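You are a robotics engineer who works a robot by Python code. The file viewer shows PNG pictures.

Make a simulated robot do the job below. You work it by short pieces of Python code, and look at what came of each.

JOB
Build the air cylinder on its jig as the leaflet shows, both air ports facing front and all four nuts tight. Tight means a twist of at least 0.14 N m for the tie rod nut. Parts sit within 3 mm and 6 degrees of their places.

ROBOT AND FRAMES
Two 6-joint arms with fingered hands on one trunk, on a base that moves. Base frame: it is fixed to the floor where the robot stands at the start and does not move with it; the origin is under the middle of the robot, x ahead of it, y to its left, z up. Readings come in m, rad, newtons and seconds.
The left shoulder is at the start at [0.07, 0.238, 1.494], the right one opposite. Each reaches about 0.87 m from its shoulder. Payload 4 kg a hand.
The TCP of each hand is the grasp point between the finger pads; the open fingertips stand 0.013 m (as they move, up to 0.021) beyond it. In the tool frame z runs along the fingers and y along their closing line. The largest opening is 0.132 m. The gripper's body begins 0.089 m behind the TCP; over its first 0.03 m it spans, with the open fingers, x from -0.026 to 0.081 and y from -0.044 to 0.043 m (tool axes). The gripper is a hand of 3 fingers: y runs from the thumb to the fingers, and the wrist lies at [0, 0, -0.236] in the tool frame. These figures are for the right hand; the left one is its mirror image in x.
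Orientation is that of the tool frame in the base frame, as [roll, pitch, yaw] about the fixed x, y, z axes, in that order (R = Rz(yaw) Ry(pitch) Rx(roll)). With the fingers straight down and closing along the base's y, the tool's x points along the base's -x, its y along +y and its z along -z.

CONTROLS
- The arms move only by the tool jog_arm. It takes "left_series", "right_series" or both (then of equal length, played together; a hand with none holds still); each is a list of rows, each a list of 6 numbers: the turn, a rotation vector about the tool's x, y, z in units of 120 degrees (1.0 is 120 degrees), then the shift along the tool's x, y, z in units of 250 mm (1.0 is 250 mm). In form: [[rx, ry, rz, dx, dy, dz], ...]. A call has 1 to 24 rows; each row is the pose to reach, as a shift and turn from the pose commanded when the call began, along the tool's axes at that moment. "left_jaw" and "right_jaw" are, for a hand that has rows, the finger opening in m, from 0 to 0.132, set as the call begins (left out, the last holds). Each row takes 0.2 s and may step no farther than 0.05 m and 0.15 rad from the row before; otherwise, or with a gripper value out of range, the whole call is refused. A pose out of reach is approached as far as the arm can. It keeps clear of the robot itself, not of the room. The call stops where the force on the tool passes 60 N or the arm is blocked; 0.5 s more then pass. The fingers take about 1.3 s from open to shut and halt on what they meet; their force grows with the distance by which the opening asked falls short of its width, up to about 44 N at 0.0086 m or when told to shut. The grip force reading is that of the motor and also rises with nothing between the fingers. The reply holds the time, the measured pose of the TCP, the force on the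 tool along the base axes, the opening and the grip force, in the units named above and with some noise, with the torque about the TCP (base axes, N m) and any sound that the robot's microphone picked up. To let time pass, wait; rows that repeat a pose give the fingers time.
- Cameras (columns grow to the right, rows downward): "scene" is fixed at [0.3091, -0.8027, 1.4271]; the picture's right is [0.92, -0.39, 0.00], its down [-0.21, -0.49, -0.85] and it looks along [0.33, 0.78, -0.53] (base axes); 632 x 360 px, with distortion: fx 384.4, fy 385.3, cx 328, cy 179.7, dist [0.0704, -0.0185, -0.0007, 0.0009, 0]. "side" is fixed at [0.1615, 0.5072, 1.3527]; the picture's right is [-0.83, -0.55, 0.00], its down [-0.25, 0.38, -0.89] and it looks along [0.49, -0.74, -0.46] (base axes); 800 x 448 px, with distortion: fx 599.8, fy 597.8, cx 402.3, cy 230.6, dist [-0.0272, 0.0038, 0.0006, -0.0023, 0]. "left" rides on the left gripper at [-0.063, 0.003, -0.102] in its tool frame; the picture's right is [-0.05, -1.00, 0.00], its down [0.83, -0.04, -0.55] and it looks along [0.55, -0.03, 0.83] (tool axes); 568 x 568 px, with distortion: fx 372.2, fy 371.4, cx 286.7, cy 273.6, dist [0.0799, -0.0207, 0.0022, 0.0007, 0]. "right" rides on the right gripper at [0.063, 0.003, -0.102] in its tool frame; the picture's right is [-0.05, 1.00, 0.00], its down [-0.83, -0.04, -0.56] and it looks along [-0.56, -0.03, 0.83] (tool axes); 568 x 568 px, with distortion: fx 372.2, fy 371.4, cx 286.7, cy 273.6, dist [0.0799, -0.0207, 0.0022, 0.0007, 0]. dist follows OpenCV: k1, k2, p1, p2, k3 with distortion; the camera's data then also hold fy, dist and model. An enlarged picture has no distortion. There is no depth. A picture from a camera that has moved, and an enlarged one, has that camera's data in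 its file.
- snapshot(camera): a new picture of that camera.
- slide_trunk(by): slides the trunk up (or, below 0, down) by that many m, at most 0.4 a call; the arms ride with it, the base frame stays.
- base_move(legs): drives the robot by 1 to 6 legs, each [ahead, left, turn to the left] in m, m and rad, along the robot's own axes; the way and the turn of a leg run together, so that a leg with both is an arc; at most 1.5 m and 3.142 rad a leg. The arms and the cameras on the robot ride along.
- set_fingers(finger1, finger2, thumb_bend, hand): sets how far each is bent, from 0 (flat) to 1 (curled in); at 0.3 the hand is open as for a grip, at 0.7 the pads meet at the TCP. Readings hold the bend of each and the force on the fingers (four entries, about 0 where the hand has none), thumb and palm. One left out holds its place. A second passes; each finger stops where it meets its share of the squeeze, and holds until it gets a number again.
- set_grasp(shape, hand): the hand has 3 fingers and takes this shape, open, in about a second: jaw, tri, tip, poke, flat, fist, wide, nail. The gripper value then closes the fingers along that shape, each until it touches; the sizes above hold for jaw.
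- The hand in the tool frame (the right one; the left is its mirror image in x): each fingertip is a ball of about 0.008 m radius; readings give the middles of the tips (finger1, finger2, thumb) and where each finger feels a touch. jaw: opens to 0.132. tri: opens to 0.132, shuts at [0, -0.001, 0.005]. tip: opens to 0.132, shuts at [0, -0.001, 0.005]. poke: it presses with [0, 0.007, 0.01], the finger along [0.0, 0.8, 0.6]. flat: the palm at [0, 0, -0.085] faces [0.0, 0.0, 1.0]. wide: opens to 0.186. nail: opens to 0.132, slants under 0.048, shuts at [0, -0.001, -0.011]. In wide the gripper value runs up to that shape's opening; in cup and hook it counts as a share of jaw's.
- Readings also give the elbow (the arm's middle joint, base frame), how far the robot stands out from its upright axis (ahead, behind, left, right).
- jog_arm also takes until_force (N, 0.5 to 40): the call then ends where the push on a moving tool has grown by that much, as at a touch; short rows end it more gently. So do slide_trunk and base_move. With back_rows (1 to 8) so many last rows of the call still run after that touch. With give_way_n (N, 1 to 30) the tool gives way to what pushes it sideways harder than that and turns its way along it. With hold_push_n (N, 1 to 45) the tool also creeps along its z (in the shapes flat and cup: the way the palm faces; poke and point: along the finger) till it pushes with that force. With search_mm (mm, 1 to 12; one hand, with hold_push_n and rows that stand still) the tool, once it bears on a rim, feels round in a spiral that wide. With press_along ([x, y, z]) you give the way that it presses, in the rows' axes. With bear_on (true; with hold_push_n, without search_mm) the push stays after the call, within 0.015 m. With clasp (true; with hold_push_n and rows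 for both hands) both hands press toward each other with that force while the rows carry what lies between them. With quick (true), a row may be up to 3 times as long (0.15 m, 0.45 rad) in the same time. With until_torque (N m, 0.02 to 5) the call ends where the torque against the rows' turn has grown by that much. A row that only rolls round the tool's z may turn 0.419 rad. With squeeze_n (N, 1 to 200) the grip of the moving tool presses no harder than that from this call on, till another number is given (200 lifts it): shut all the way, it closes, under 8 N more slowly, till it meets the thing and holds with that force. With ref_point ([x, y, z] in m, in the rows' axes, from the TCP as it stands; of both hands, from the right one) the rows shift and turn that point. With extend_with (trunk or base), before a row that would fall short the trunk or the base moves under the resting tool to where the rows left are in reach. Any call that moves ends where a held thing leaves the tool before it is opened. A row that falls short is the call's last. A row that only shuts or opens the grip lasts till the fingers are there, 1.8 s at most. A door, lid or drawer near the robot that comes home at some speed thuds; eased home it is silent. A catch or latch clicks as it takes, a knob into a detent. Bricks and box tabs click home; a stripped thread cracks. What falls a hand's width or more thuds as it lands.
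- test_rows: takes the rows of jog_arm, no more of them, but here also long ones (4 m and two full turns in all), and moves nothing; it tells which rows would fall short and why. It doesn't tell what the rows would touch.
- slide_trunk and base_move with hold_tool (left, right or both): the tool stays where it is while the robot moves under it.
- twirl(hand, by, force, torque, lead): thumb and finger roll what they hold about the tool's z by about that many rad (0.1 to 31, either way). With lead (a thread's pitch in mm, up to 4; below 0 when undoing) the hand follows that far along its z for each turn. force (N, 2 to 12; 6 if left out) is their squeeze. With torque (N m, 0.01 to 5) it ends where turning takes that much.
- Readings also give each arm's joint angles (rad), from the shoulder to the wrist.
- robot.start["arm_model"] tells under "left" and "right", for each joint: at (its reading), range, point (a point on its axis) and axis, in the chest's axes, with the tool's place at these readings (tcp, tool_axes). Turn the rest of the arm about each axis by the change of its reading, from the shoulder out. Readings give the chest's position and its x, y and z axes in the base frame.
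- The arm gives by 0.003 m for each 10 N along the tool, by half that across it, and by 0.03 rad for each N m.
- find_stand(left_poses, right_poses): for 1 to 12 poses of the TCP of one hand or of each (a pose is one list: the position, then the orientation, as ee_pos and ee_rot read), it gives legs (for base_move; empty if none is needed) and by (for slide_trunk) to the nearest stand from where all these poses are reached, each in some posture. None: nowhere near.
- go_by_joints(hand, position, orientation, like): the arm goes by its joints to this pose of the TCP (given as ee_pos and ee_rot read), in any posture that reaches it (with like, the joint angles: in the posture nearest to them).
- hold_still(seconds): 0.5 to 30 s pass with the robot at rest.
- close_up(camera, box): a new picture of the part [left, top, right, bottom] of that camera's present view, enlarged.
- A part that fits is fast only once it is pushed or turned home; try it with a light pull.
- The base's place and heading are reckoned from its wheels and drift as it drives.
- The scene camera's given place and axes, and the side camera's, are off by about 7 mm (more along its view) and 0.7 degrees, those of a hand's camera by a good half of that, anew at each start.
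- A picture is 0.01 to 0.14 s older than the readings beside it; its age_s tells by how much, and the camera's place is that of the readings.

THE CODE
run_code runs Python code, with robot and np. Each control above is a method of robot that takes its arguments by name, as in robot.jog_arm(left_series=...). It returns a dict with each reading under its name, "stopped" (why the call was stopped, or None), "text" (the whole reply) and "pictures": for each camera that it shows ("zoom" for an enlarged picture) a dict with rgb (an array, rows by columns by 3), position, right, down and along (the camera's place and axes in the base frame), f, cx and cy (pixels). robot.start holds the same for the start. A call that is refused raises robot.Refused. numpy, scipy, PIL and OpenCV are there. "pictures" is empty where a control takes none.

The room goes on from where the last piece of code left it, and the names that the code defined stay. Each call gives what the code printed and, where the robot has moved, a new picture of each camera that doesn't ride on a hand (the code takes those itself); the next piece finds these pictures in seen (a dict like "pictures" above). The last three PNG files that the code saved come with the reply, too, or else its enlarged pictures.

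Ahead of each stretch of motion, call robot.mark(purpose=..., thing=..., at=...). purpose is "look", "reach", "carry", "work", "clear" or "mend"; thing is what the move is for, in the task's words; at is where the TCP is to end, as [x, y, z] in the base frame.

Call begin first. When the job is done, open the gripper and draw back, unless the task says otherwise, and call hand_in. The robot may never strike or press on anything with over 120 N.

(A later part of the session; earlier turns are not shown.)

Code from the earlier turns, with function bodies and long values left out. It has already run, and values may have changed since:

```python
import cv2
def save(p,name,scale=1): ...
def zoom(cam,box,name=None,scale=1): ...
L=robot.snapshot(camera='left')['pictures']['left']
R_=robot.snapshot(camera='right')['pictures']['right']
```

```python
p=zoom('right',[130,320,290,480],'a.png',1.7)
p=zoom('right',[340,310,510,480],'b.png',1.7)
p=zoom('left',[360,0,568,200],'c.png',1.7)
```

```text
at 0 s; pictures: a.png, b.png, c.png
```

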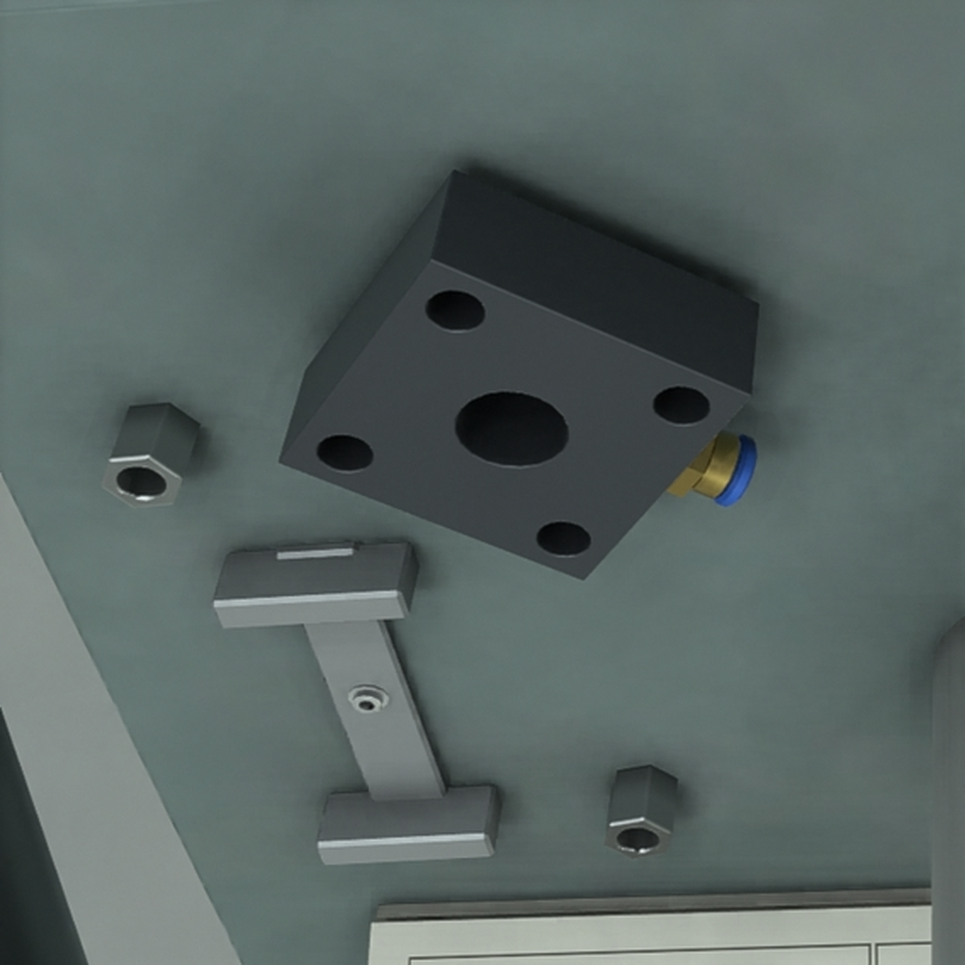

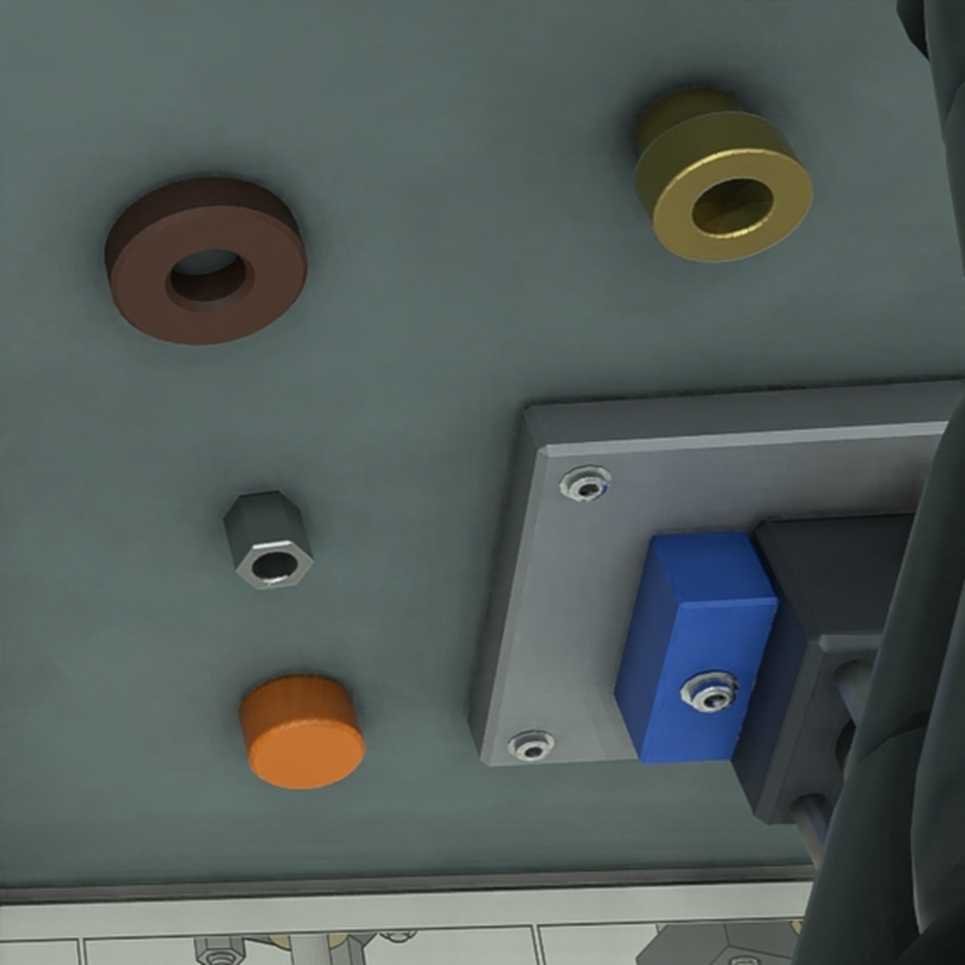

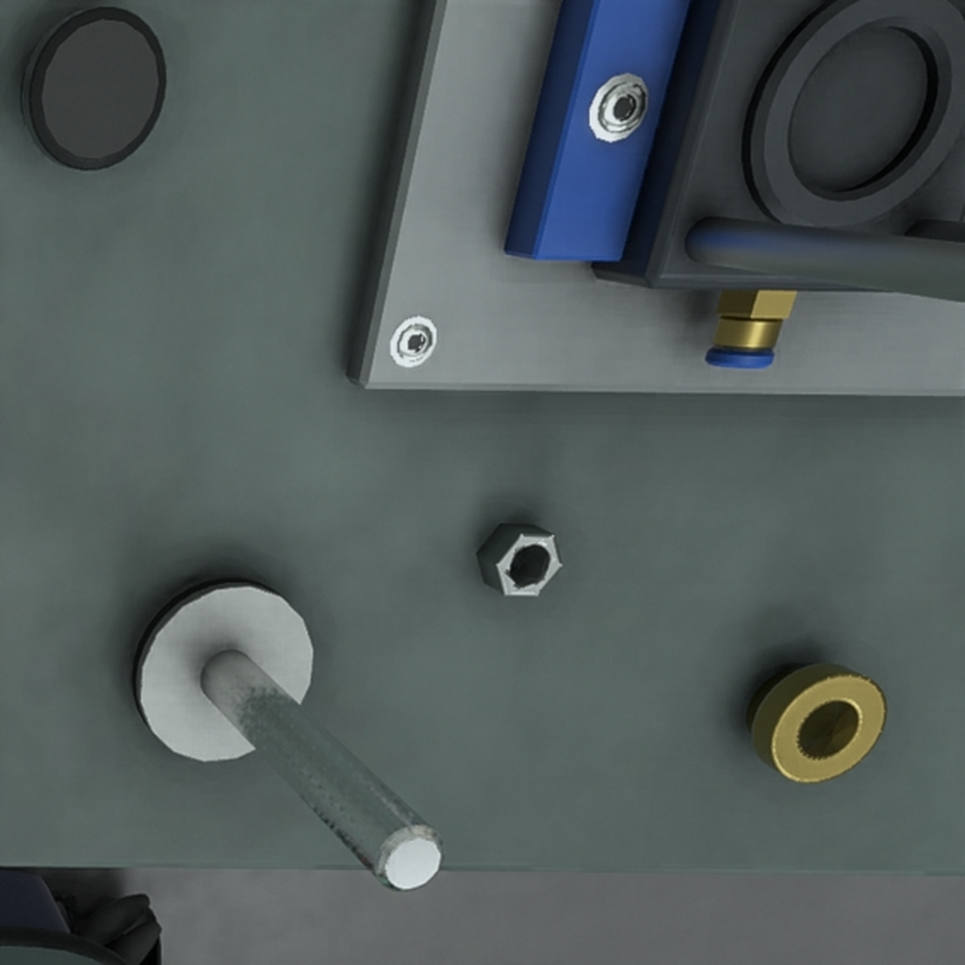

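```python
from scipy.spatial.transform import Rotation as Rot
from scipy.optimize import least_squares
np.set_printoptions(precision=4,suppress=True,linewidth=160)
S0=robot.start
def pose_of(r,h):
    return np.array(r[h+'_ee_pos'],float), Rot.from_euler('xyz',r[h+'_ee_rot']).as_matrix()
VIEWS={}
def view(name,cam,box=None,scale=1,file=None):
    r=robot.close_up(camera=cam,box=[int(round(b)) for b in box]) if box is not None else robot.snapshot(camera=cam)
    p=dict(r['pictures']['zoom' if box is not None else cam]); p['cam']=cam; p['scale']=scale
    p['keys']=list(r.keys())
    if cam in('left','right') and cam+'_ee_pos' in r: p['pose']=pose_of(r,cam)
    VIEWS[name]=p
    if file: save(p,file,scale)
    return p
view('sA','side',[230,270,400,390],1.5);view('sB','side',[350,195,490,275],1.5);view('sC','side',[320,255,455,335],1.5)
view('sD','side',[285,175,418,250],1.5)
view('cA','scene',[275,145,405,235],2);view('cB','scene',[300,210,430,275],2);view('cC','scene',[350,260,475,335],2)
view('rA','right',[130,320,290,480],1.7);view('rB','right',[340,310,510,480],1.7);view('lA','left',[360,0,568,200],1.7)
for k,v in VIEWS.items(): print(k,{a:b for a,b in v.items() if a not in('rgb','keys')}, v['rgb'].shape)
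print(VIEWS['rA']['keys'])
print(S0['arm_model'])
print(S0['text'])
```

```text
sA {'position': array([0.1615, 0.5072, 1.3527]), 'right': array([-0.833 , -0.5533,  0.    ]), 'down': array([-0.2534,  0.3815, -0.889 ]), 'along': array([ 0.4918, -0.7405, -0.458 ]), 'f': 2225.4, 'cx': 724.1, 'cy': -146.7, 'age_s': 0.126, 'cam': 'side', 'scale': 1.5} (448, 800, 3)
sB {'position': array([0.1615, 0.5072, 1.3527]), 'right': array([-0.833 , -0.5533,  0.    ]), 'down': array([-0.2534,  0.3815, -0.889 ]), 'along': array([ 0.4918, -0.7405, -0.458 ]), 'f': 3341.5, 'cx': 300.9, 'cy': 199.3, 'age_s': 0.126, 'cam': 'side', 'scale': 1.5} (448, 800, 3)
sC {'position': array([0.1615, 0.5072, 1.3527]), 'right': array([-0.833 , -0.5533,  0.    ]), 'down': array([-0.2534,  0.3815, -0.889 ]), 'along': array([ 0.4918, -0.7405, -0.458 ]), 'f': 3345.0, 'cx': 482.1, 'cy': -136.7, 'age_s': 0.126, 'cam': 'side', 'scale': 1.5} (448, 800, 3)
sD {'position': array([0.1615, 0.5072, 1.3527]), 'right': array([-0.833 , -0.5533,  0.    ]), 'down': array([-0.2534,  0.3815, -0.889 ]), 'along': array([ 0.4918, -0.7405, -0.458 ]), 'f': 3569.5, 'cx': 702.1, 'cy': 332.1, 'age_s': 0.126, 'cam': 'side', 'scale': 1.5} (448, 800, 3)
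cA {'position': array([ 0.3091, -0.8027,  1.4271]), 'right': array([ 0.9212, -0.389 ,  0.    ]), 'down': array([-0.2053, -0.4861, -0.8495]), 'along': array([ 0.3305,  0.7826, -0.5276]), 'f': 1532.4, 'cx': 268.6, 'cy': 137.9, 'age_s': 0.106, 'cam': 'scene', 'scale': 2} (357, 632, 3)
cB {'position': array([ 0.3091, -0.8027,  1.4271]), 'right': array([ 0.9212, -0.389 ,  0.    ]), 'down': array([-0.2053, -0.4861, -0.8495]), 'along': array([ 0.3305,  0.7826, -0.5276]), 'f': 1877.5, 'cx': 136.5, 'cy': -126.0, 'age_s': 0.106, 'cam': 'scene', 'scale': 2} (357, 632, 3)
cC {'position': array([ 0.3091, -0.8027,  1.4271]), 'right': array([ 0.9212, -0.389 ,  0.    ]), 'down': array([-0.2053, -0.4861, -0.8495]), 'along': array([ 0.3305,  0.7826, -0.5276]), 'f': 1850.8, 'cx': -85.6, 'cy': -381.1, 'age_s': 0.106, 'cam': 'scene', 'scale': 2} (357, 632, 3)
rA {'position': array([ 0.304 , -0.2542,  1.0894]), 'right': array([0.0516, 0.9986, 0.0017]), 'down': array([ 0.8313, -0.044 ,  0.5541]), 'along': array([ 0.5534, -0.0271, -0.8325]), 'f': 1339.7, 'cx': 556.1, 'cy': -161.4, 'age_s': 0.131, 'cam': 'right', 'scale': 1.7} (568, 568, 3)
rB {'position': array([ 0.304 , -0.2542,  1.0894]), 'right': array([0.0516, 0.9986, 0.0017]), 'down': array([ 0.8313, -0.044 ,  0.5541]), 'along': array([ 0.5534, -0.0271, -0.8325]), 'f': 1272.0, 'cx': -176.2, 'cy': -120.6, 'age_s': 0.131, 'cam': 'right', 'scale': 1.7} (568, 568, 3)
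lA {'position': array([0.668 , 0.1705, 1.2488]), 'right': array([ 0.0531, -0.9986, -0.0002]), 'down': array([-0.8296, -0.0442,  0.5565]), 'along': array([-0.5557, -0.0294, -0.8309]), 'f': 1057.5, 'cx': -201.0, 'cy': 762.5, 'age_s': 0.109, 'cam': 'left', 'scale': 1.7} (568, 568, 3)
['stopped', 'text', '3.60 times; it has an f, cx and cy of its own', 'pictures']
{'left': {'at': [0.73723, -0.1583, 0.0, 1.26903, -0.12915, -2.00818, 1.62316], 'range': [[-1.15192, 2.96706], [-0.40143, 2.56563], [0.0, 0.0], [0.03491, 2.51327], [-2.86234, 2.86234], [-2.00713, 2.00713], [-3.00197, 3.00197]], 'point': [[0.0664, 0.1684, 0.0005], [0.0664, 0.2382, 0.0005], [0.1304, 0.223, -0.0696], [0.3019, 0.1876, -0.2131], [0.4055, 0.1784, -0.1969], [0.5992, 0.1683, -0.1053], [0.5994, 0.1683, -0.1603]], 'axis': [[0.0, -1.0, 0.0003], [0.7387, 0.0002, 0.674], [0.0, 0.0, 0.0], [-0.1062, -0.9875, 0.1167], [-0.9031, 0.0467, -0.4268], [-0.0518, -0.9987, 0.0003], [-0.0035, 0.0005, 1.0]], 'slides': [False, False, False, False, False, False, False], 'tcp': [0.6001, 0.1682, -0.3417], 'tool_axes': [[-1.0, -0.0007, -0.0035], [-0.0007, 1.0, -0.0005], [0.0035, -0.0005, -1.0]]}, 'right': {'at': [-0.15149, 0.08901, 0.0, 1.97536, 0.09076, -1.82108, -1.53467], 'range': [[-1.15192, 2.96706], [-0.40143, 2.56563], [0.0, 0.0], [0.03491, 2.51327], [-2.86234, 2.86234], [-2.00713, 2.00713], [-3.00197, 3.00197]], 'point': [[0.0664, -0.1674, 0.0007], [0.0664, -0.2372, 0.0007], [0.0522, -0.2458, -0.094], [0.0486, -0.2658, -0.3195], [0.1538, -0.2647, -0.323], [0.3613, -0.2572, -0.2691], [0.3615, -0.2572, -0.3241]], 'axis': [[0.0, -1.0, 0.0003], [-0.9889, 0.0, 0.1486], [0.0, 0.0, 0.0], [0.0132, -0.996, 0.0883], [0.9673, 0.0351, 0.2512], [0.0361, -0.9993, 0.0006], [0.0037, -0.0005, -1.0]], 'slides': [False, False, False, False,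 False, False, False], 'tcp': [0.3622, -0.2573, -0.5054], 'tool_axes': [[-1.0, 0.0001, -0.0037], [0.0001, 1.0, -0.0005], [0.0037, -0.0005, -1.0]]}}
clock: 0.0
left_ee_pos: [0.6063, 0.1671, 1.1495]
left_ee_rot: [-3.141, 0.0, 3.141]
left_force: [0.4, 0.0, 0.6]
left_ft_torque: [0.01, -0.01, 0.02]
left_opening: 0.1321
left_grasp_force: 0.0
left_shape: jaw
left_bend: [0.3, 0.3, 0.3]
left_finger forces: [0.1, 0.0, 0.1, 0.0, 0.0, 0.1]
left_fingertips: [[-0.012, 0.074, 0.0052], [0.0118, 0.0739, 0.0054], [-0.0001, -0.0751, 0.0041]]
left_joint angles: [0.737, -0.159, 0.0, 1.269, -0.129, -2.009, 1.623]
left_elbow: [0.3059, 0.1917, 1.2825]
right_ee_pos: [0.367, -0.258, 0.9856]
right_ee_rot: [3.141, -0.003, 3.14]
right_force: [-0.1, 0.3, 0.5]
right_ft_torque: [0.01, 0.02, 0.0]
right_opening: 0.1315
right_grasp_force: 0.0
right_shape: jaw
right_bend: [0.3, 0.3, 0.3]
right_finger forces: [0.1, 0.0, 0.0, 0.0, 0.1, 0.1]
right_fingertips: [[0.012, 0.0745, 0.005], [-0.0124, 0.074, 0.005], [-0.0004, -0.0747, 0.0036]]
right_joint angles: [-0.152, 0.089, 0.0, 1.976, 0.091, -1.82, -1.534]
right_elbow: [0.0526, -0.2651, 1.1732]
trunk travel left (down, up): [-0.94, 0.0]
robot x, y, heading: [-0.0007, -0.0006, 0.001]
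stands out: [0.693, 0.235, 0.3, 0.344]
chest position: [0.0037, 0.0004, 1.4947]
chest axes: [[1.0, 0.0, -0.0024], [0.0, 1.0, 0.0003], [0.0024, -0.0003, 1.0]]
at 0 s; pictures: 030_zoom.png, 031_zoom.png, 032_zoom.png
```

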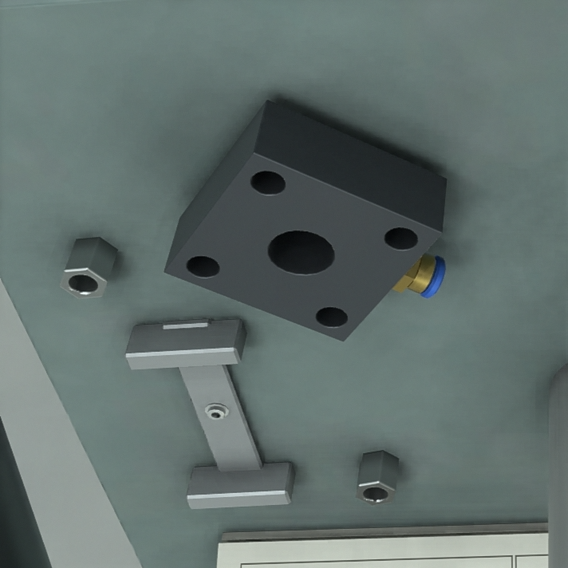

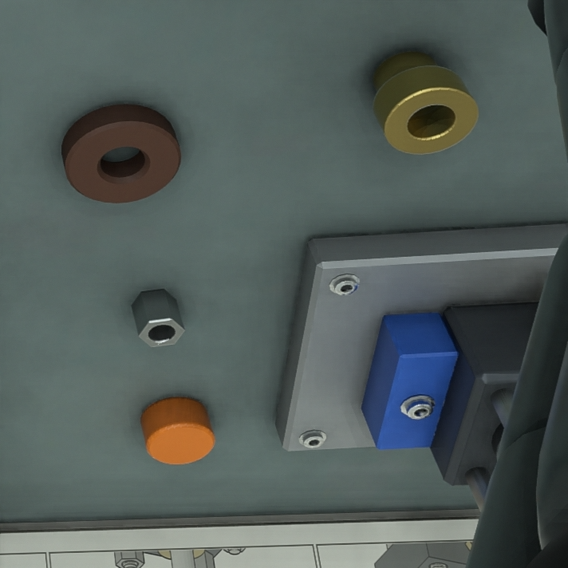

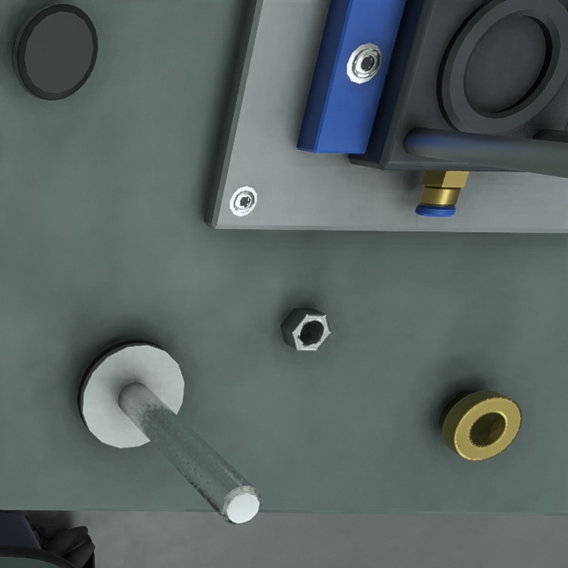

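```python
CAMS=['scene','side','left','right']
DEL={c:np.zeros(6) for c in CAMS}
def campose(v,d=None):
    if d is None: d=DEL[v['cam']]
    R=np.array([v['right'],v['down'],v['along']],float).T
    U,_,Vt=np.linalg.svd(R); R=U@Vt
    return np.array(v['position'])+R@d[:3], R@Rot.from_rotvec(d[3:]).as_matrix()
def proj(v,P,d=None):
    c,R=campose(v,d); q=(np.atleast_2d(P)-c)@R
    x=q[:,0]/q[:,2]; y=q[:,1]/q[:,2]
    if v.get('dist') is not None:
        k1,k2,p1,p2,k3=v['dist']; r2=x*x+y*y; g=1+k1*r2+k2*r2**2+k3*r2**3
        x,y=x*g+2*p1*x*y+p2*(r2+2*x*x), y*g+p1*(r2+2*y*y)+2*p2*x*y
    uv=np.stack([v['f']*x+v['cx'],v.get('fy',v['f'])*y+v['cy']],1)
    uv=(uv+.5)*v['scale']-.5
    return uv if np.ndim(P)>1 else uv[0]
def ray(v,uv,d=None):
    c,R=campose(v,d); u=(np.array(uv,float)+.5)/v['scale']-.5
    x=(u[0]-v['cx'])/v['f']; y=(u[1]-v['cy'])/v.get('fy',v['f'])
    if v.get('dist') is not None:
        x,y=cv2.undistortPoints(np.array([[[x,y]]]),np.eye(3),np.array(v['dist']))[0,0]
    w=R@np.array([x,y,1.]); return c,w/np.linalg.norm(w)
def onz(v,uv,z):
    c,w=ray(v,uv); return c+w*(z-c[2])/w[2]
def tri(obs):
    A=np.zeros((3,3));b=np.zeros(3)
    for n,uv in obs.items():
        c,w=ray(VIEWS[n],uv); M=np.eye(3)-np.outer(w,w); A+=M; b+=M@c
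    return np.linalg.solve(A,b)
OBS={
 'scr_pp':{'sA':(358,279.5)},
 'scr_mp':{'sA':(607,380),'cA':(514,404),'lA':(416,342)},
 'scr_mm':{'sA':(882,147.5),'sC':(417,345),'cA':(677,604),'cB':(443,151),'rB':(589,489)},
 'scr_pm':{'sA':(648,64),'cA':(906,539),'cB':(724,72),'rB':(533,750)},
 'blue_p':{'sA':(533,228.5),'lA':(625,107)},
 'blue_m':{'cA':(761,489),'cB':(546,11),'rB':(714,701)},
 'nutA':{'sA':(836,363),'cA':(439,497.5),'cB':(152.5,20),'lA':(529.5,565)},
 'nutB':{'sA':(934.5,42),'sC':(495.5,188.5),'cB':(618,264),'rB':(274.5,565.5)},
 'nutC':{'cC':(900,131.5),'rA':(637.5,838.5)},
 'nutD':{'sB':(961.5,246),'cC':(631,559.5),'rA':(141.5,482)},
 'bush':{'sA':(1100,229),'sC':(744.5,469),'cA':(435.5,634.5),'cB':(148.5,186.5),'rB':(733,206.5),'lA':(829,729)},
 'rodtop':{'sA':(738,95),'sC':(200,267),'cA':(286,97),'lA':(412,863)},
 'knob':{'sA':(267,455),'cA':(537,255),'lA':(100,88)},
 'ring':{'sC':(868,272),'cB':(367,397),'rB':(209,279)},
 'bump':{'sC':(202,128),'cA':(982,625),'cB':(818,175),'rB':(306,755)},
 'cap_c':{'sB':(913,348),'cC':(332,286),'rA':(512,428)},
 'cap_1':{'sB':(866,406.5),'cC':(245,195),'rA':(681,405)},
 'cap_2':{'sB':(787,322),'cC':(443,230.5),'rA':(563.5,538)},
 'cap_3':{'sB':(958,291.5),'cC':(422.5,382),'rA':(344.5,452)},
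 'cap_4':{'sB':(1041.5,373.5),'cC':(216,343.5),'rA':(455,310)},
 'hold':{'sB':(616,229),'cC':(890,373.5),'rA':(367,705)},
 'tube':{'sB':(273.5,125),'sD':(863,313),'cB':(1034.5,199.5)},
 'spring':{'sB':(544,416),'cB':(704,401)},
 'tr_pp':{'sD':(68,428),'cA':(746,39)},
 'tr_mp':{'sD':(280,490),'cA':(628,64)},
 'tr_mm':{'sD':(444,387),'cA':(689,122)},
 'tr_pm':{'sD':(237,330),'cA':(811,96)},
}
PRI={'scene':[.005,.005,.008,.009,.009,.009],'side':[.005,.005,.008,.009,.009,.009],'left':[.003,.003,.004,.005,.005,.005],'right':[.003,.003,.004,.005,.005,.005]}
PT={}
def bundle(extra=None,verbose=True):
    names=[n for n in OBS if len({(VIEWS[k]['cam'],tuple(np.round(VIEWS[k]['position'],2))) for k in OBS[n]})>1]
    x0=np.concatenate([DEL[c] for c in CAMS]+[tri(OBS[n]) for n in names])
    def f(x,det=False):
        D={c:x[6*i:6*i+6] for i,c in enumerate(CAMS)}; P={n:x[24+3*i:27+3*i] for i,n in enumerate(names)}
        r=[D[c]/np.array(PRI[c]) for c in CAMS]; dd={}
        for n in names:
            for k,uv in OBS[n].items():
                v=VIEWS[k]; e=proj(v,P[n],D[v['cam']])-uv
                dist=np.linalg.norm(P[n]-v['position']); mm=e/(v['f']*v['scale'])*dist
                dd[n,k]=mm*1000; r.append(mm/0.0003)
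        if extra: r.append(np.array(extra(P)))
        return (D,P,dd) if det else np.concatenate(r)
    s=least_squares(f,x0,x_scale=0.001,loss='soft_l1',f_scale=2)
    D,P,dd=f(s.x,True); DEL.update(D); PT.update(P)
    if verbose:
        for c in CAMS: print(c,D[c][:3]*1000,np.degrees(D[c][3:]))
        for n in names: print(n,P[n],' '.join('%s:%.2f'%(k,np.linalg.norm(dd[n,k])) for k in OBS[n]))
def extra(P):
    r=[]
    for g in (['nutA','nutB','nutC','nutD'],['scr_mp','scr_mm','scr_pm'],['cap_c','cap_1','cap_2','cap_3','cap_4'],['tr_pp','tr_mp','tr_mm','tr_pm']):
        z=np.array([P[n][2] for n in g]); r+=list((z-z.mean())/0.0002)
    return r
bundle(extra)
save(VIEWS['sA'],'a.png',0.2)
```

```text
scene [-3.5002  2.3179  8.9811] [ 0.1146 -0.3256 -0.3118]
side [-0.9435  6.0561  2.6492] [0.0262 0.1313 0.1724]
left [-1.3653  0.6799 -2.3524] [0.0352 0.077  0.1401]
right [-3.2632  1.8017 -1.8353] [ 0.0665 -0.0844 -0.0784]
scr_mp [0.6341 0.0116 0.8306] sA:0.17 cA:0.14 lA:0.11
scr_mm [ 0.6391 -0.1108  0.8306] sA:0.34 sC:0.17 cA:0.33 cB:0.11 rB:0.11
scr_pm [ 0.7214 -0.108   0.8306] sA:0.10 cA:0.33 cB:0.16 rB:0.21
blue_p [ 0.6761 -0.0099  0.8477] sA:0.04 lA:0.03
blue_m [ 0.6793 -0.0866  0.8479] cA:0.16 cB:0.44 rB:0.19
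nutA [ 0.5918 -0.0271  0.8287] sA:0.07 cA:0.08 cB:0.06 lA:0.06
nutB [ 0.6609 -0.1659  0.8288] sA:0.05 sC:0.09 cB:0.15 rB:0.07
nutC [ 0.7495 -0.3438  0.8287] cC:0.05 rA:0.06
nutD [ 0.6327 -0.4177  0.8287] sB:0.10 cC:0.01 rA:0.03
bush [ 0.5618 -0.1033  0.8368] sA:0.08 sC:0.12 cA:0.10 cB:0.12 rB:0.07 lA:0.05
rodtop [0.5653 0.0358 0.952 ] sA:0.19 sC:0.07 cA:0.15 lA:0.07
knob [0.6741 0.0871 0.8393] sA:0.49 cA:0.47 lA:0.09
ring [ 0.586  -0.1838  0.826 ] sC:0.25 cB:0.04 rB:0.23
bump [ 0.724  -0.1533  0.8283] sC:0.19 cA:0.05 cB:0.15 rB:0.14
cap_c [ 0.6063 -0.3452  0.8416] sB:0.04 cC:0.09 rA:0.14
cap_1 [ 0.6018 -0.3164  0.8417] sB:0.05 cC:0.11 rA:0.07
cap_2 [ 0.6351 -0.3407  0.8416] sB:0.06 cC:0.09 rA:0.07
cap_3 [ 0.6108 -0.374   0.8417] sB:0.06 cC:0.03 rA:0.07
cap_4 [ 0.5775 -0.3497  0.8417] sB:0.12 cC:0.05 rA:0.02
hold [ 0.7115 -0.394   0.8215] sB:0.13 cC:0.05 rA:0.15
tube [ 0.7125 -0.2583  0.9016] sB:0.08 sD:0.06 cB:0.04
spring [ 0.6389 -0.248   0.8595] sB:0.03 cB:0.03
tr_pp [ 0.6978 -0.0266  0.9771] sD:0.06 cA:0.11
tr_mp [ 0.6564 -0.0284  0.9771] sD:0.06 cA:0.04
tr_mm [ 0.6582 -0.0695  0.9772] sD:0.08 cA:0.11
tr_pm [ 0.6996 -0.0681  0.977 ] sD:0.11 cA:0.09
at 0 s; pictures: a.png
```

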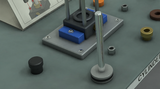

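```python
def zon(vn,uv,xy):
    # point of the ray closest (horizontally) to the vertical line through xy -> z, lateral miss
    c,w=ray(VIEWS[vn],uv); t=np.dot(np.array(xy[:2])-c[:2],w[:2])/np.dot(w[:2],w[:2]); p=c+t*w
    return p[2], (w[0]*(p[1]-xy[1])-w[1]*(p[0]-xy[0]))/np.linalg.norm(w[:2])
def znear(vn,uv,xy,r):
    c,w=ray(VIEWS[vn],uv); t=(np.dot(np.array(xy[:2])-c[:2],w[:2])/np.linalg.norm(w[:2])-r)/np.linalg.norm(w[:2]); return (c+t*w)[2]
def dia(vn,a,b,xy): return abs(zon(vn,a,xy)[1]-zon(vn,b,xy)[1])
J=np.mean([PT[k] for k in('tr_pp','tr_mp','tr_mm','tr_pm')],0); print('J',J)
d=dia('sB',(165,135),(384,125),PT['tube']);print('tube OD',d,'bottom',znear('sB',(281,535),PT['tube'],d/2),'ID',dia('sB',(178,128),(370,125),PT['tube']))
d=dia('sB',(490,420),(600,420),PT['spring']);print('spring OD',d,'bottom',znear('sB',(543,622),PT['spring'],d/2),'ID',dia('sB',(499,416),(591,416),PT['spring']))
d=dia('sC',(779,285),(956,285),PT['ring']);print('ring OD',d,'bottom',znear('sC',(867,360),PT['ring'],d/2),'ID',dia('sC',(834,279),(901,279),PT['ring']),dia('sC',(827,274),(908,274),PT['ring']))
d=dia('cB',(769,185),(866,185),PT['bump']);print('bump OD',d,'bottom',znear('cB',(816,237),PT['bump'],d/2))
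d=dia('sC',(674,475),(816,475),PT['bush']);d2=dia('sC',(695,555),(796,555),PT['bush']);print('bush OD',d,d2,'flange bottom',znear('sC',(745,554),PT['bush'],d/2),'bottom',znear('sC',(745,589),PT['bush'],d2/2),'ID',dia('sC',(708,469),(781,469),PT['bush']))
d=dia('sA',(211,470),(325,460),PT['knob']);d2=dia('sA',(231,535),(323,525),PT['knob']);print('knob OD',d,d2,'flange bottom',znear('sA',(272,521),PT['knob'],d/2),'bottom',znear('sA',(278,563),PT['knob'],d2/2))
d=dia('sA',(680,540),(849,540),PT['rodtop']);print('piston OD',d,'top',zon('sA',(764,535),PT['rodtop']),'bottom',znear('sA',(766,630),PT['rodtop'],d/2),'rod',dia('sC',(160,300),(242,298),PT['rodtop']))
print('tie rod',dia('sD',(421,520),(475,520),PT['tr_mm']),'thread end',znear('sD',(447,507),PT['tr_mm'],0.004),'foot',znear('sA',(634,194),PT['tr_mp'],0.004))
print('nut hole',dia('sC',(473,188),(518,188),PT['nutB']),'across',dia('sC',(458,210),(535,210),PT['nutB']),'bottom',znear('sC',(500,259),PT['nutB'],0.0068))
print('spigot',zon('sA',(621,115),J),dia('sA',(547,122),(696,120),J),dia('sA',(574,115),(668,115),J))
print('cap holes',dia('cC',(286,286),(378,286),PT['cap_c']),dia('cC',(193,343),(240,343),PT['cap_4']))
cs=[onz(VIEWS['cC'],u,0.8417) for u in[(212,161),(487,209),(461,423),(169,367)]];print(np.array(cs),[np.linalg.norm(cs[i]-cs[i-1]) for i in range(4)])
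print('cap bottom',zon('cC',(453,490),cs[2]),zon('cC',(164,435),cs[3]))
print('port',tri({'sB':(729,421),'rA':(745,474)}))
print('leaflet corners',tri({'sA':(170,228),'cA':(908,335)}))
for c,b,n in(('side',[270,260,403,335],'sE'),('scene',[315,165,420,225],'cE')): view(n,c,b,1.5 if c=='side' else 2,n+'.png')
```

```text
J [ 0.678  -0.0481  0.9771]
tube OD 0.045530532397906914 bottom 0.8165650903649948 ID 0.039881981312011566
spring OD 0.022328188516201046 bottom 0.8175586049627925 ID 0.018667165855394602
ring OD 0.03385058092673314 bottom 0.8174115880531101 ID 0.01280759852764358 0.015475257639646132
bump OD 0.024200715091420466 bottom 0.8182482294973109
bush OD 0.024987716878230502 0.017932362049484972 flange bottom 0.8277024135595843 bottom 0.8176406224625012 ID 0.01283870117481724
knob OD 0.026295384398619115 0.021524793592380433 flange bottom 0.8305823239893624 bottom 0.8159703756481803
piston OD 0.03942421411530996 top (np.float64(0.8295992102255013), np.float64(-8.745381937662096e-05)) bottom 0.8181107988547193 rod 0.011869019676179551
tie rod 0.00851371917324187 thread end 0.95813856840298 foot 0.8579473780285043
nut hole 0.008787145281382667 across 0.015070978255047784 bottom 0.8167959421654131
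spigot (np.float64(0.8610646515421283), np.float64(-8.323791726712578e-05)) 0.039142851943405284 0.024649018043682483
cap holes 0.018418998097338754 0.00931512155973445
[[ 0.5997 -0.3052  0.8417]
 [ 0.6465 -0.3392  0.8417]
 [ 0.6126 -0.3858  0.8417]
 [ 0.566  -0.3515  0.8417]] [np.float64(0.05721235312531414), np.float64(0.05783906047302128), np.float64(0.05762595841391531), np.float64(0.057829469249209293)]
cap bottom (np.float64(0.8222397755332099), np.float64(-0.0001877102567914913)) (np.float64(0.821799701890061), np.float64(1.689904005092795e-05))
port [ 0.631  -0.3094  0.8327]
leaflet corners [0.7892 0.0147 0.819 ]
at 0 s; pictures: sE.png, cE.png
```

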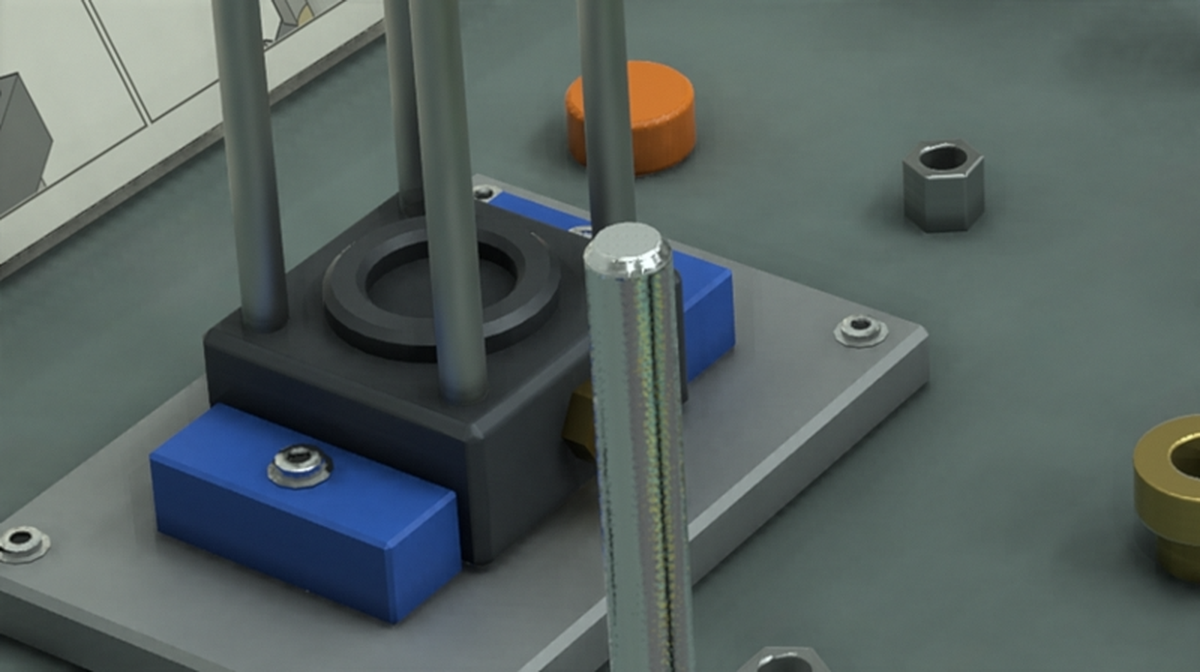

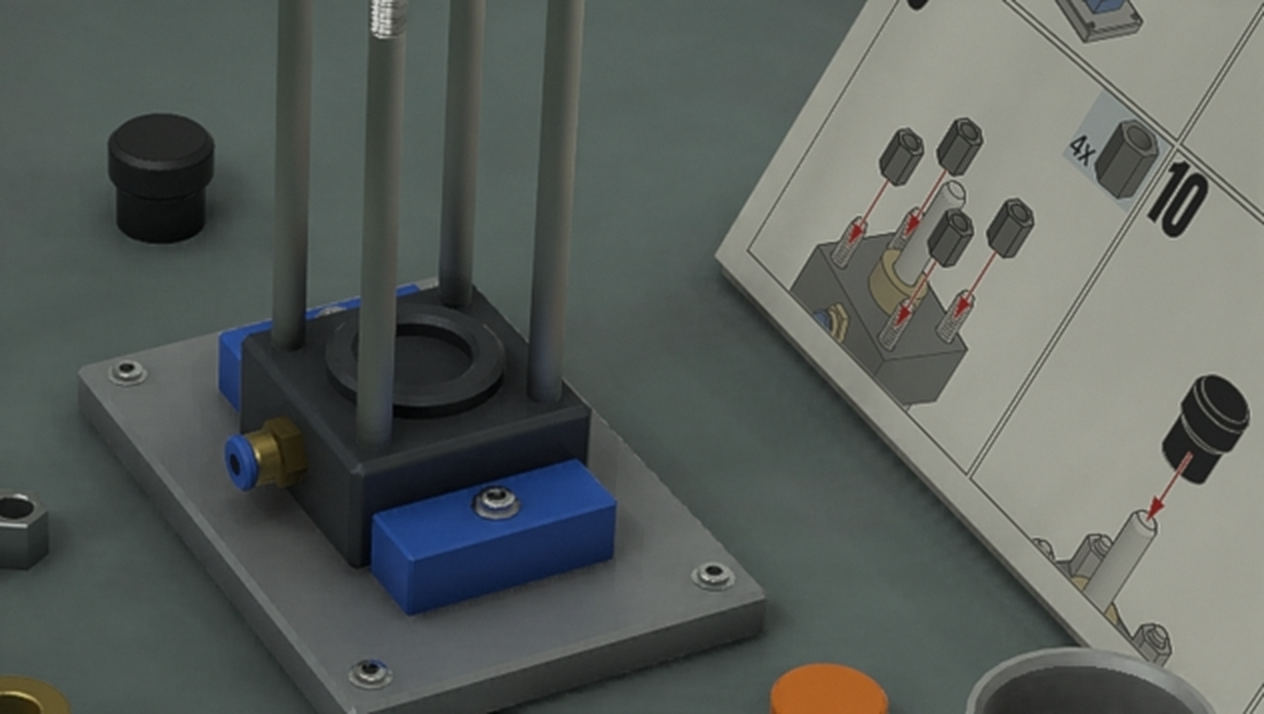

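```python
view('t1','side',[80,40,300,215],1.5,'a.png')
view('t2','side',[520,110,690,255],1.5,'b.png')
view('t3','scene',[160,150,300,280],2,'c.png')
def Rdown(yaw=0,tilt=0):
    # yaw: turn about vertical from start orientation; tilt>0: fingers lean toward tool -x ... about tool y
    return Rot.from_euler('z',yaw).as_matrix()@np.diag([-1.,1,-1])@Rot.from_euler('y',tilt).as_matrix()
def p6(p,R): return [float(a) for a in p]+[float(a) for a in Rot.from_matrix(R).as_euler('xyz')]
poses=[p6([.724,-.153,.825],Rdown()),p6([.75,-.344,.825],Rdown()),p6([.633,-.418,.825],Rdown()),p6([.674,.087,.83],Rdown()),p6([.678,-.048,1.13],Rdown()),p6([.678,-.048,.89],Rdown()),p6([.565,.036,.94],Rdown())]
print(robot.find_stand(right_poses=poses))
L=view('l0','left')
for uv in [(270,215),(385,215),(330,185)]:
    print([onz(L,uv,z) for z in (0.1,0.2,0.3)])
print('edge',onz(L,(130,180),.8168),onz(L,(560,183),.8168))
Rv=view('r0','right'); print('legs',onz(Rv,(235,153),0),onz(Rv,(503,128),0))
```

```text
{'stopped': None, 'text': 'legs: [[0.15, 0.075, 0.0], [0.0, 0.0, 0.524]]\nby: -0.1', 'legs': [[0.15, 0.075, 0.0], [0.0, 0.0, 0.524]], 'by': -0.1, 'pictures': {}}
[array([0.1343, 0.1978, 0.1   ]), array([0.1807, 0.1955, 0.2   ]), array([0.2271, 0.1933, 0.3   ])]
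[array([ 0.1528, -0.1868,  0.1   ]), array([ 0.1976, -0.1557,  0.2   ]), array([ 0.2424, -0.1245,  0.3   ])]
[array([0.2481, 0.0089, 0.1   ]), array([0.2846, 0.0231, 0.2   ]), array([0.3211, 0.0372, 0.3   ])]
edge [0.5029 0.3481 0.8168] [ 0.5229 -0.1567  0.8168]
legs [ 0.6034 -0.4222  0.    ] [0.5807 0.3177 0.    ]
at 0 s; pictures: scene, side, a.png, b.png, c.png
```

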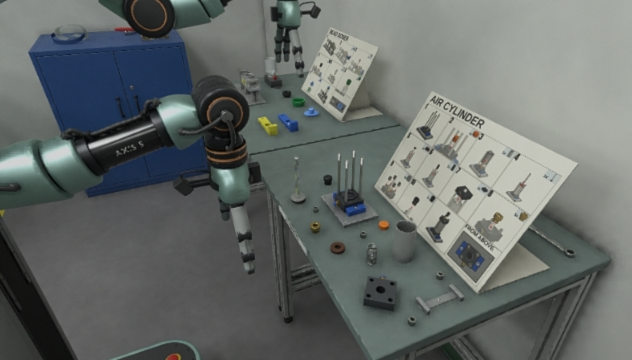

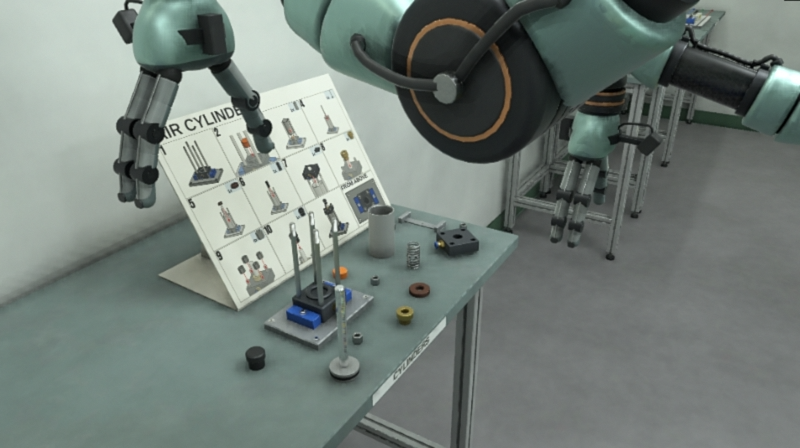

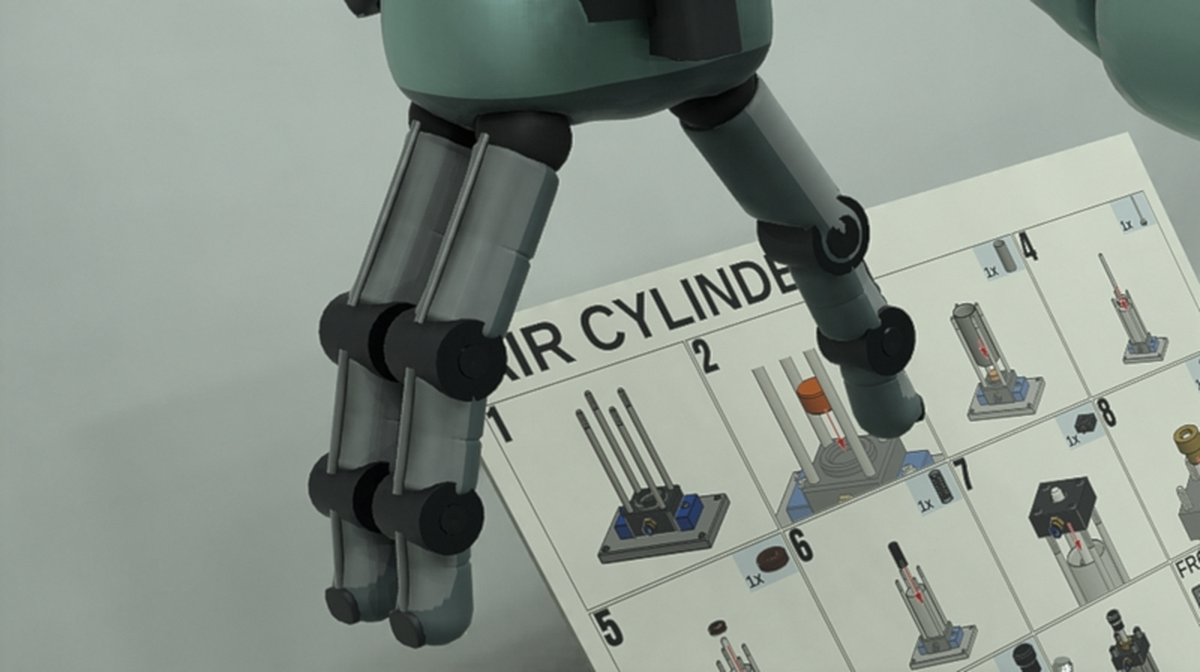

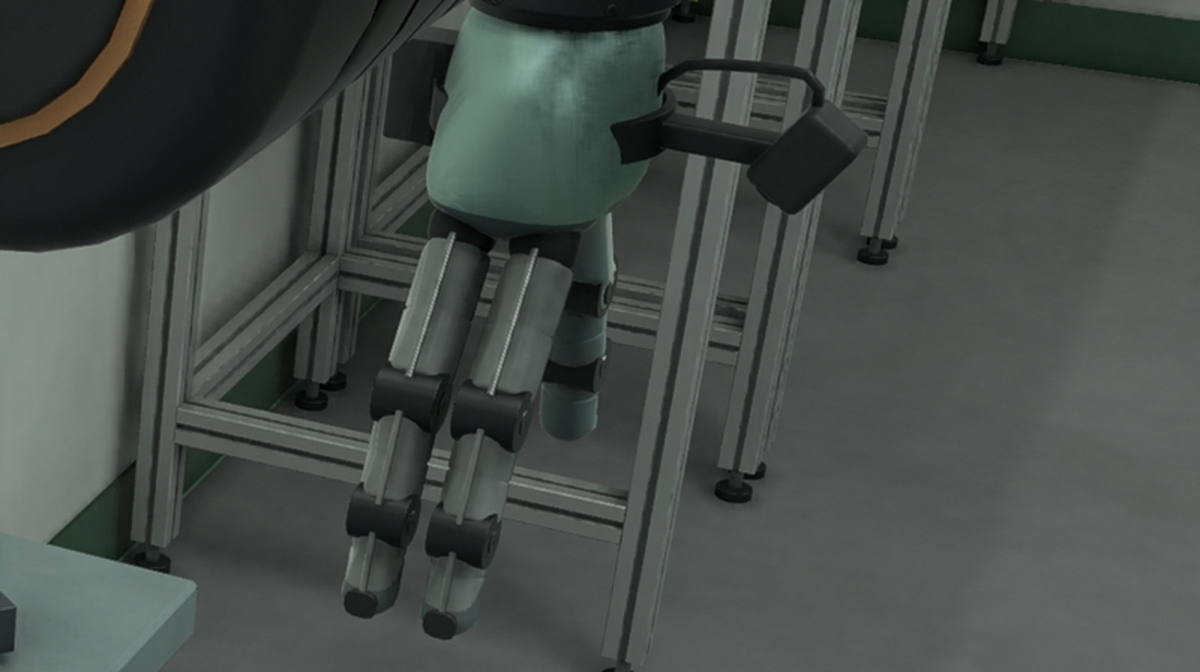

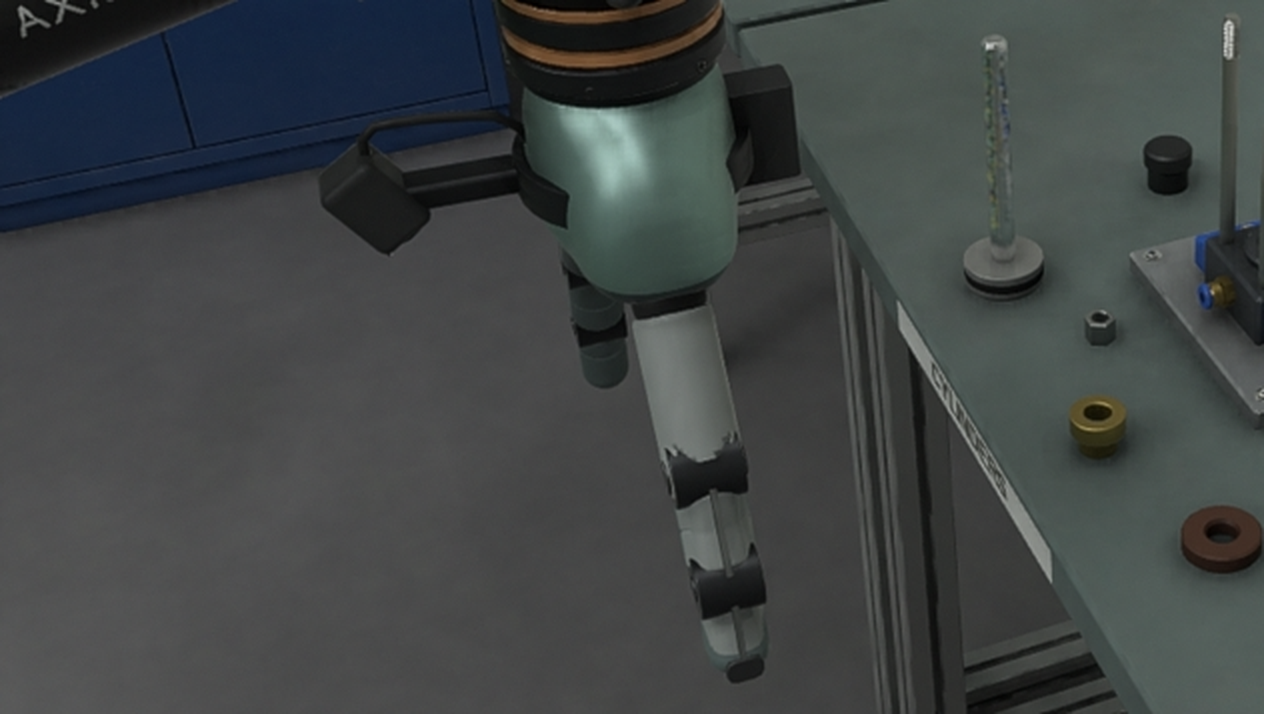

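```python
LAST=dict(S0)
def rep(r,h='right',full=False):
    global LAST
    if h+'_ee_pos' in r: LAST=r
    print('stop:',r.get('stopped'),'| t',r.get('clock'),'pos',r.get(h+'_ee_pos'),'rot',r.get(h+'_ee_rot'),'F',r.get(h+'_force'),'T',r.get(h+'_ft_torque'),'open',r.get(h+'_opening'),'gf',r.get(h+'_grasp_force'))
    print('   bend',r.get(h+'_bend'),'ff',r.get(h+'_finger forces'),'tips',r.get(h+'_fingertips'),'q',r.get(h+'_joint angles'))
    ex=[k for k in r if k not in S0]
    for k in ex: print('   ',k,':',r[k])
    if full: print(r['text'])
    return r
robot.mark(purpose='reach',thing='orange bumper',at=[0.724,-0.153,0.832])
r=rep(robot.set_grasp(shape='tip',hand='right'),full=True)
view('t2','side',[520,110,690,255],1.5,'b.png')
view('t3','right',None,1.5,'c.png')
```

```text
stop: None | t 0.9 pos [0.3672, -0.258, 0.9857] rot [3.141, -0.003, 3.14] F [0.2, -0.5, -0.7] T [0.02, 0.0, -0.01] open 0.1315 gf 0.0
   bend [0.3, 0.3, 0.3] ff [0.1, 0.0, 0.1, 0.1, 0.0, 0.1] tips [[0.012, 0.0745, 0.005], [-0.0124, 0.074, 0.005], [-0.0004, -0.0747, 0.0036]] q [-0.15, 0.089, 0.0, 1.974, 0.091, -1.822, -1.534]
clock: 0.9
left_ee_pos: [0.6067, 0.1672, 1.1495]
left_ee_rot: [-3.141, 0.0, 3.141]
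left_force: [-0.2, 1.4, -0.2]
left_ft_torque: [0.02, 0.0, 0.02]
left_opening: 0.1321
left_grasp_force: 0.1
left_shape: jaw
left_bend: [0.3, 0.3, 0.3]
left_finger forces: [0.0, 0.1, 0.0, 0.0, 0.1, 0.0]
left_fingertips: [[-0.012, 0.074, 0.0052], [0.0118, 0.0739, 0.0054], [-0.0001, -0.0751, 0.0041]]
left_joint angles: [0.74, -0.157, 0.0, 1.265, -0.129, -2.007, 1.623]
left_elbow: [0.3035, 0.1863, 1.2826]
right_ee_pos: [0.3672, -0.258, 0.9857]
right_ee_rot: [3.141, -0.003, 3.14]
right_force: [0.2, -0.5, -0.7]
right_ft_torque: [0.02, 0.0, -0.01]
right_opening: 0.1315
right_grasp_force: 0.0
right_shape: tip
right_bend: [0.3, 0.3, 0.3]
right_finger forces: [0.1, 0.0, 0.1, 0.1, 0.0, 0.1]
right_fingertips: [[0.012, 0.0745, 0.005], [-0.0124, 0.074, 0.005], [-0.0004, -0.0747, 0.0036]]
right_joint angles: [-0.15, 0.089, 0.0, 1.974, 0.091, -1.822, -1.534]
right_elbow: [0.0529, -0.2641, 1.1752]
trunk travel left (down, up): [-0.94, 0.0]
robot x, y, heading: [-0.0007, -0.0006, 0.001]
stands out: [0.694, 0.235, 0.3, 0.344]
chest position: [0.0036, 0.0004, 1.4947]
chest axes: [[1.0, 0.0, -0.0024], [0.0, 1.0, 0.0003], [0.0024, -0.0003, 1.0]]
at 1 s; pictures: scene, side, b.png, c.png
```

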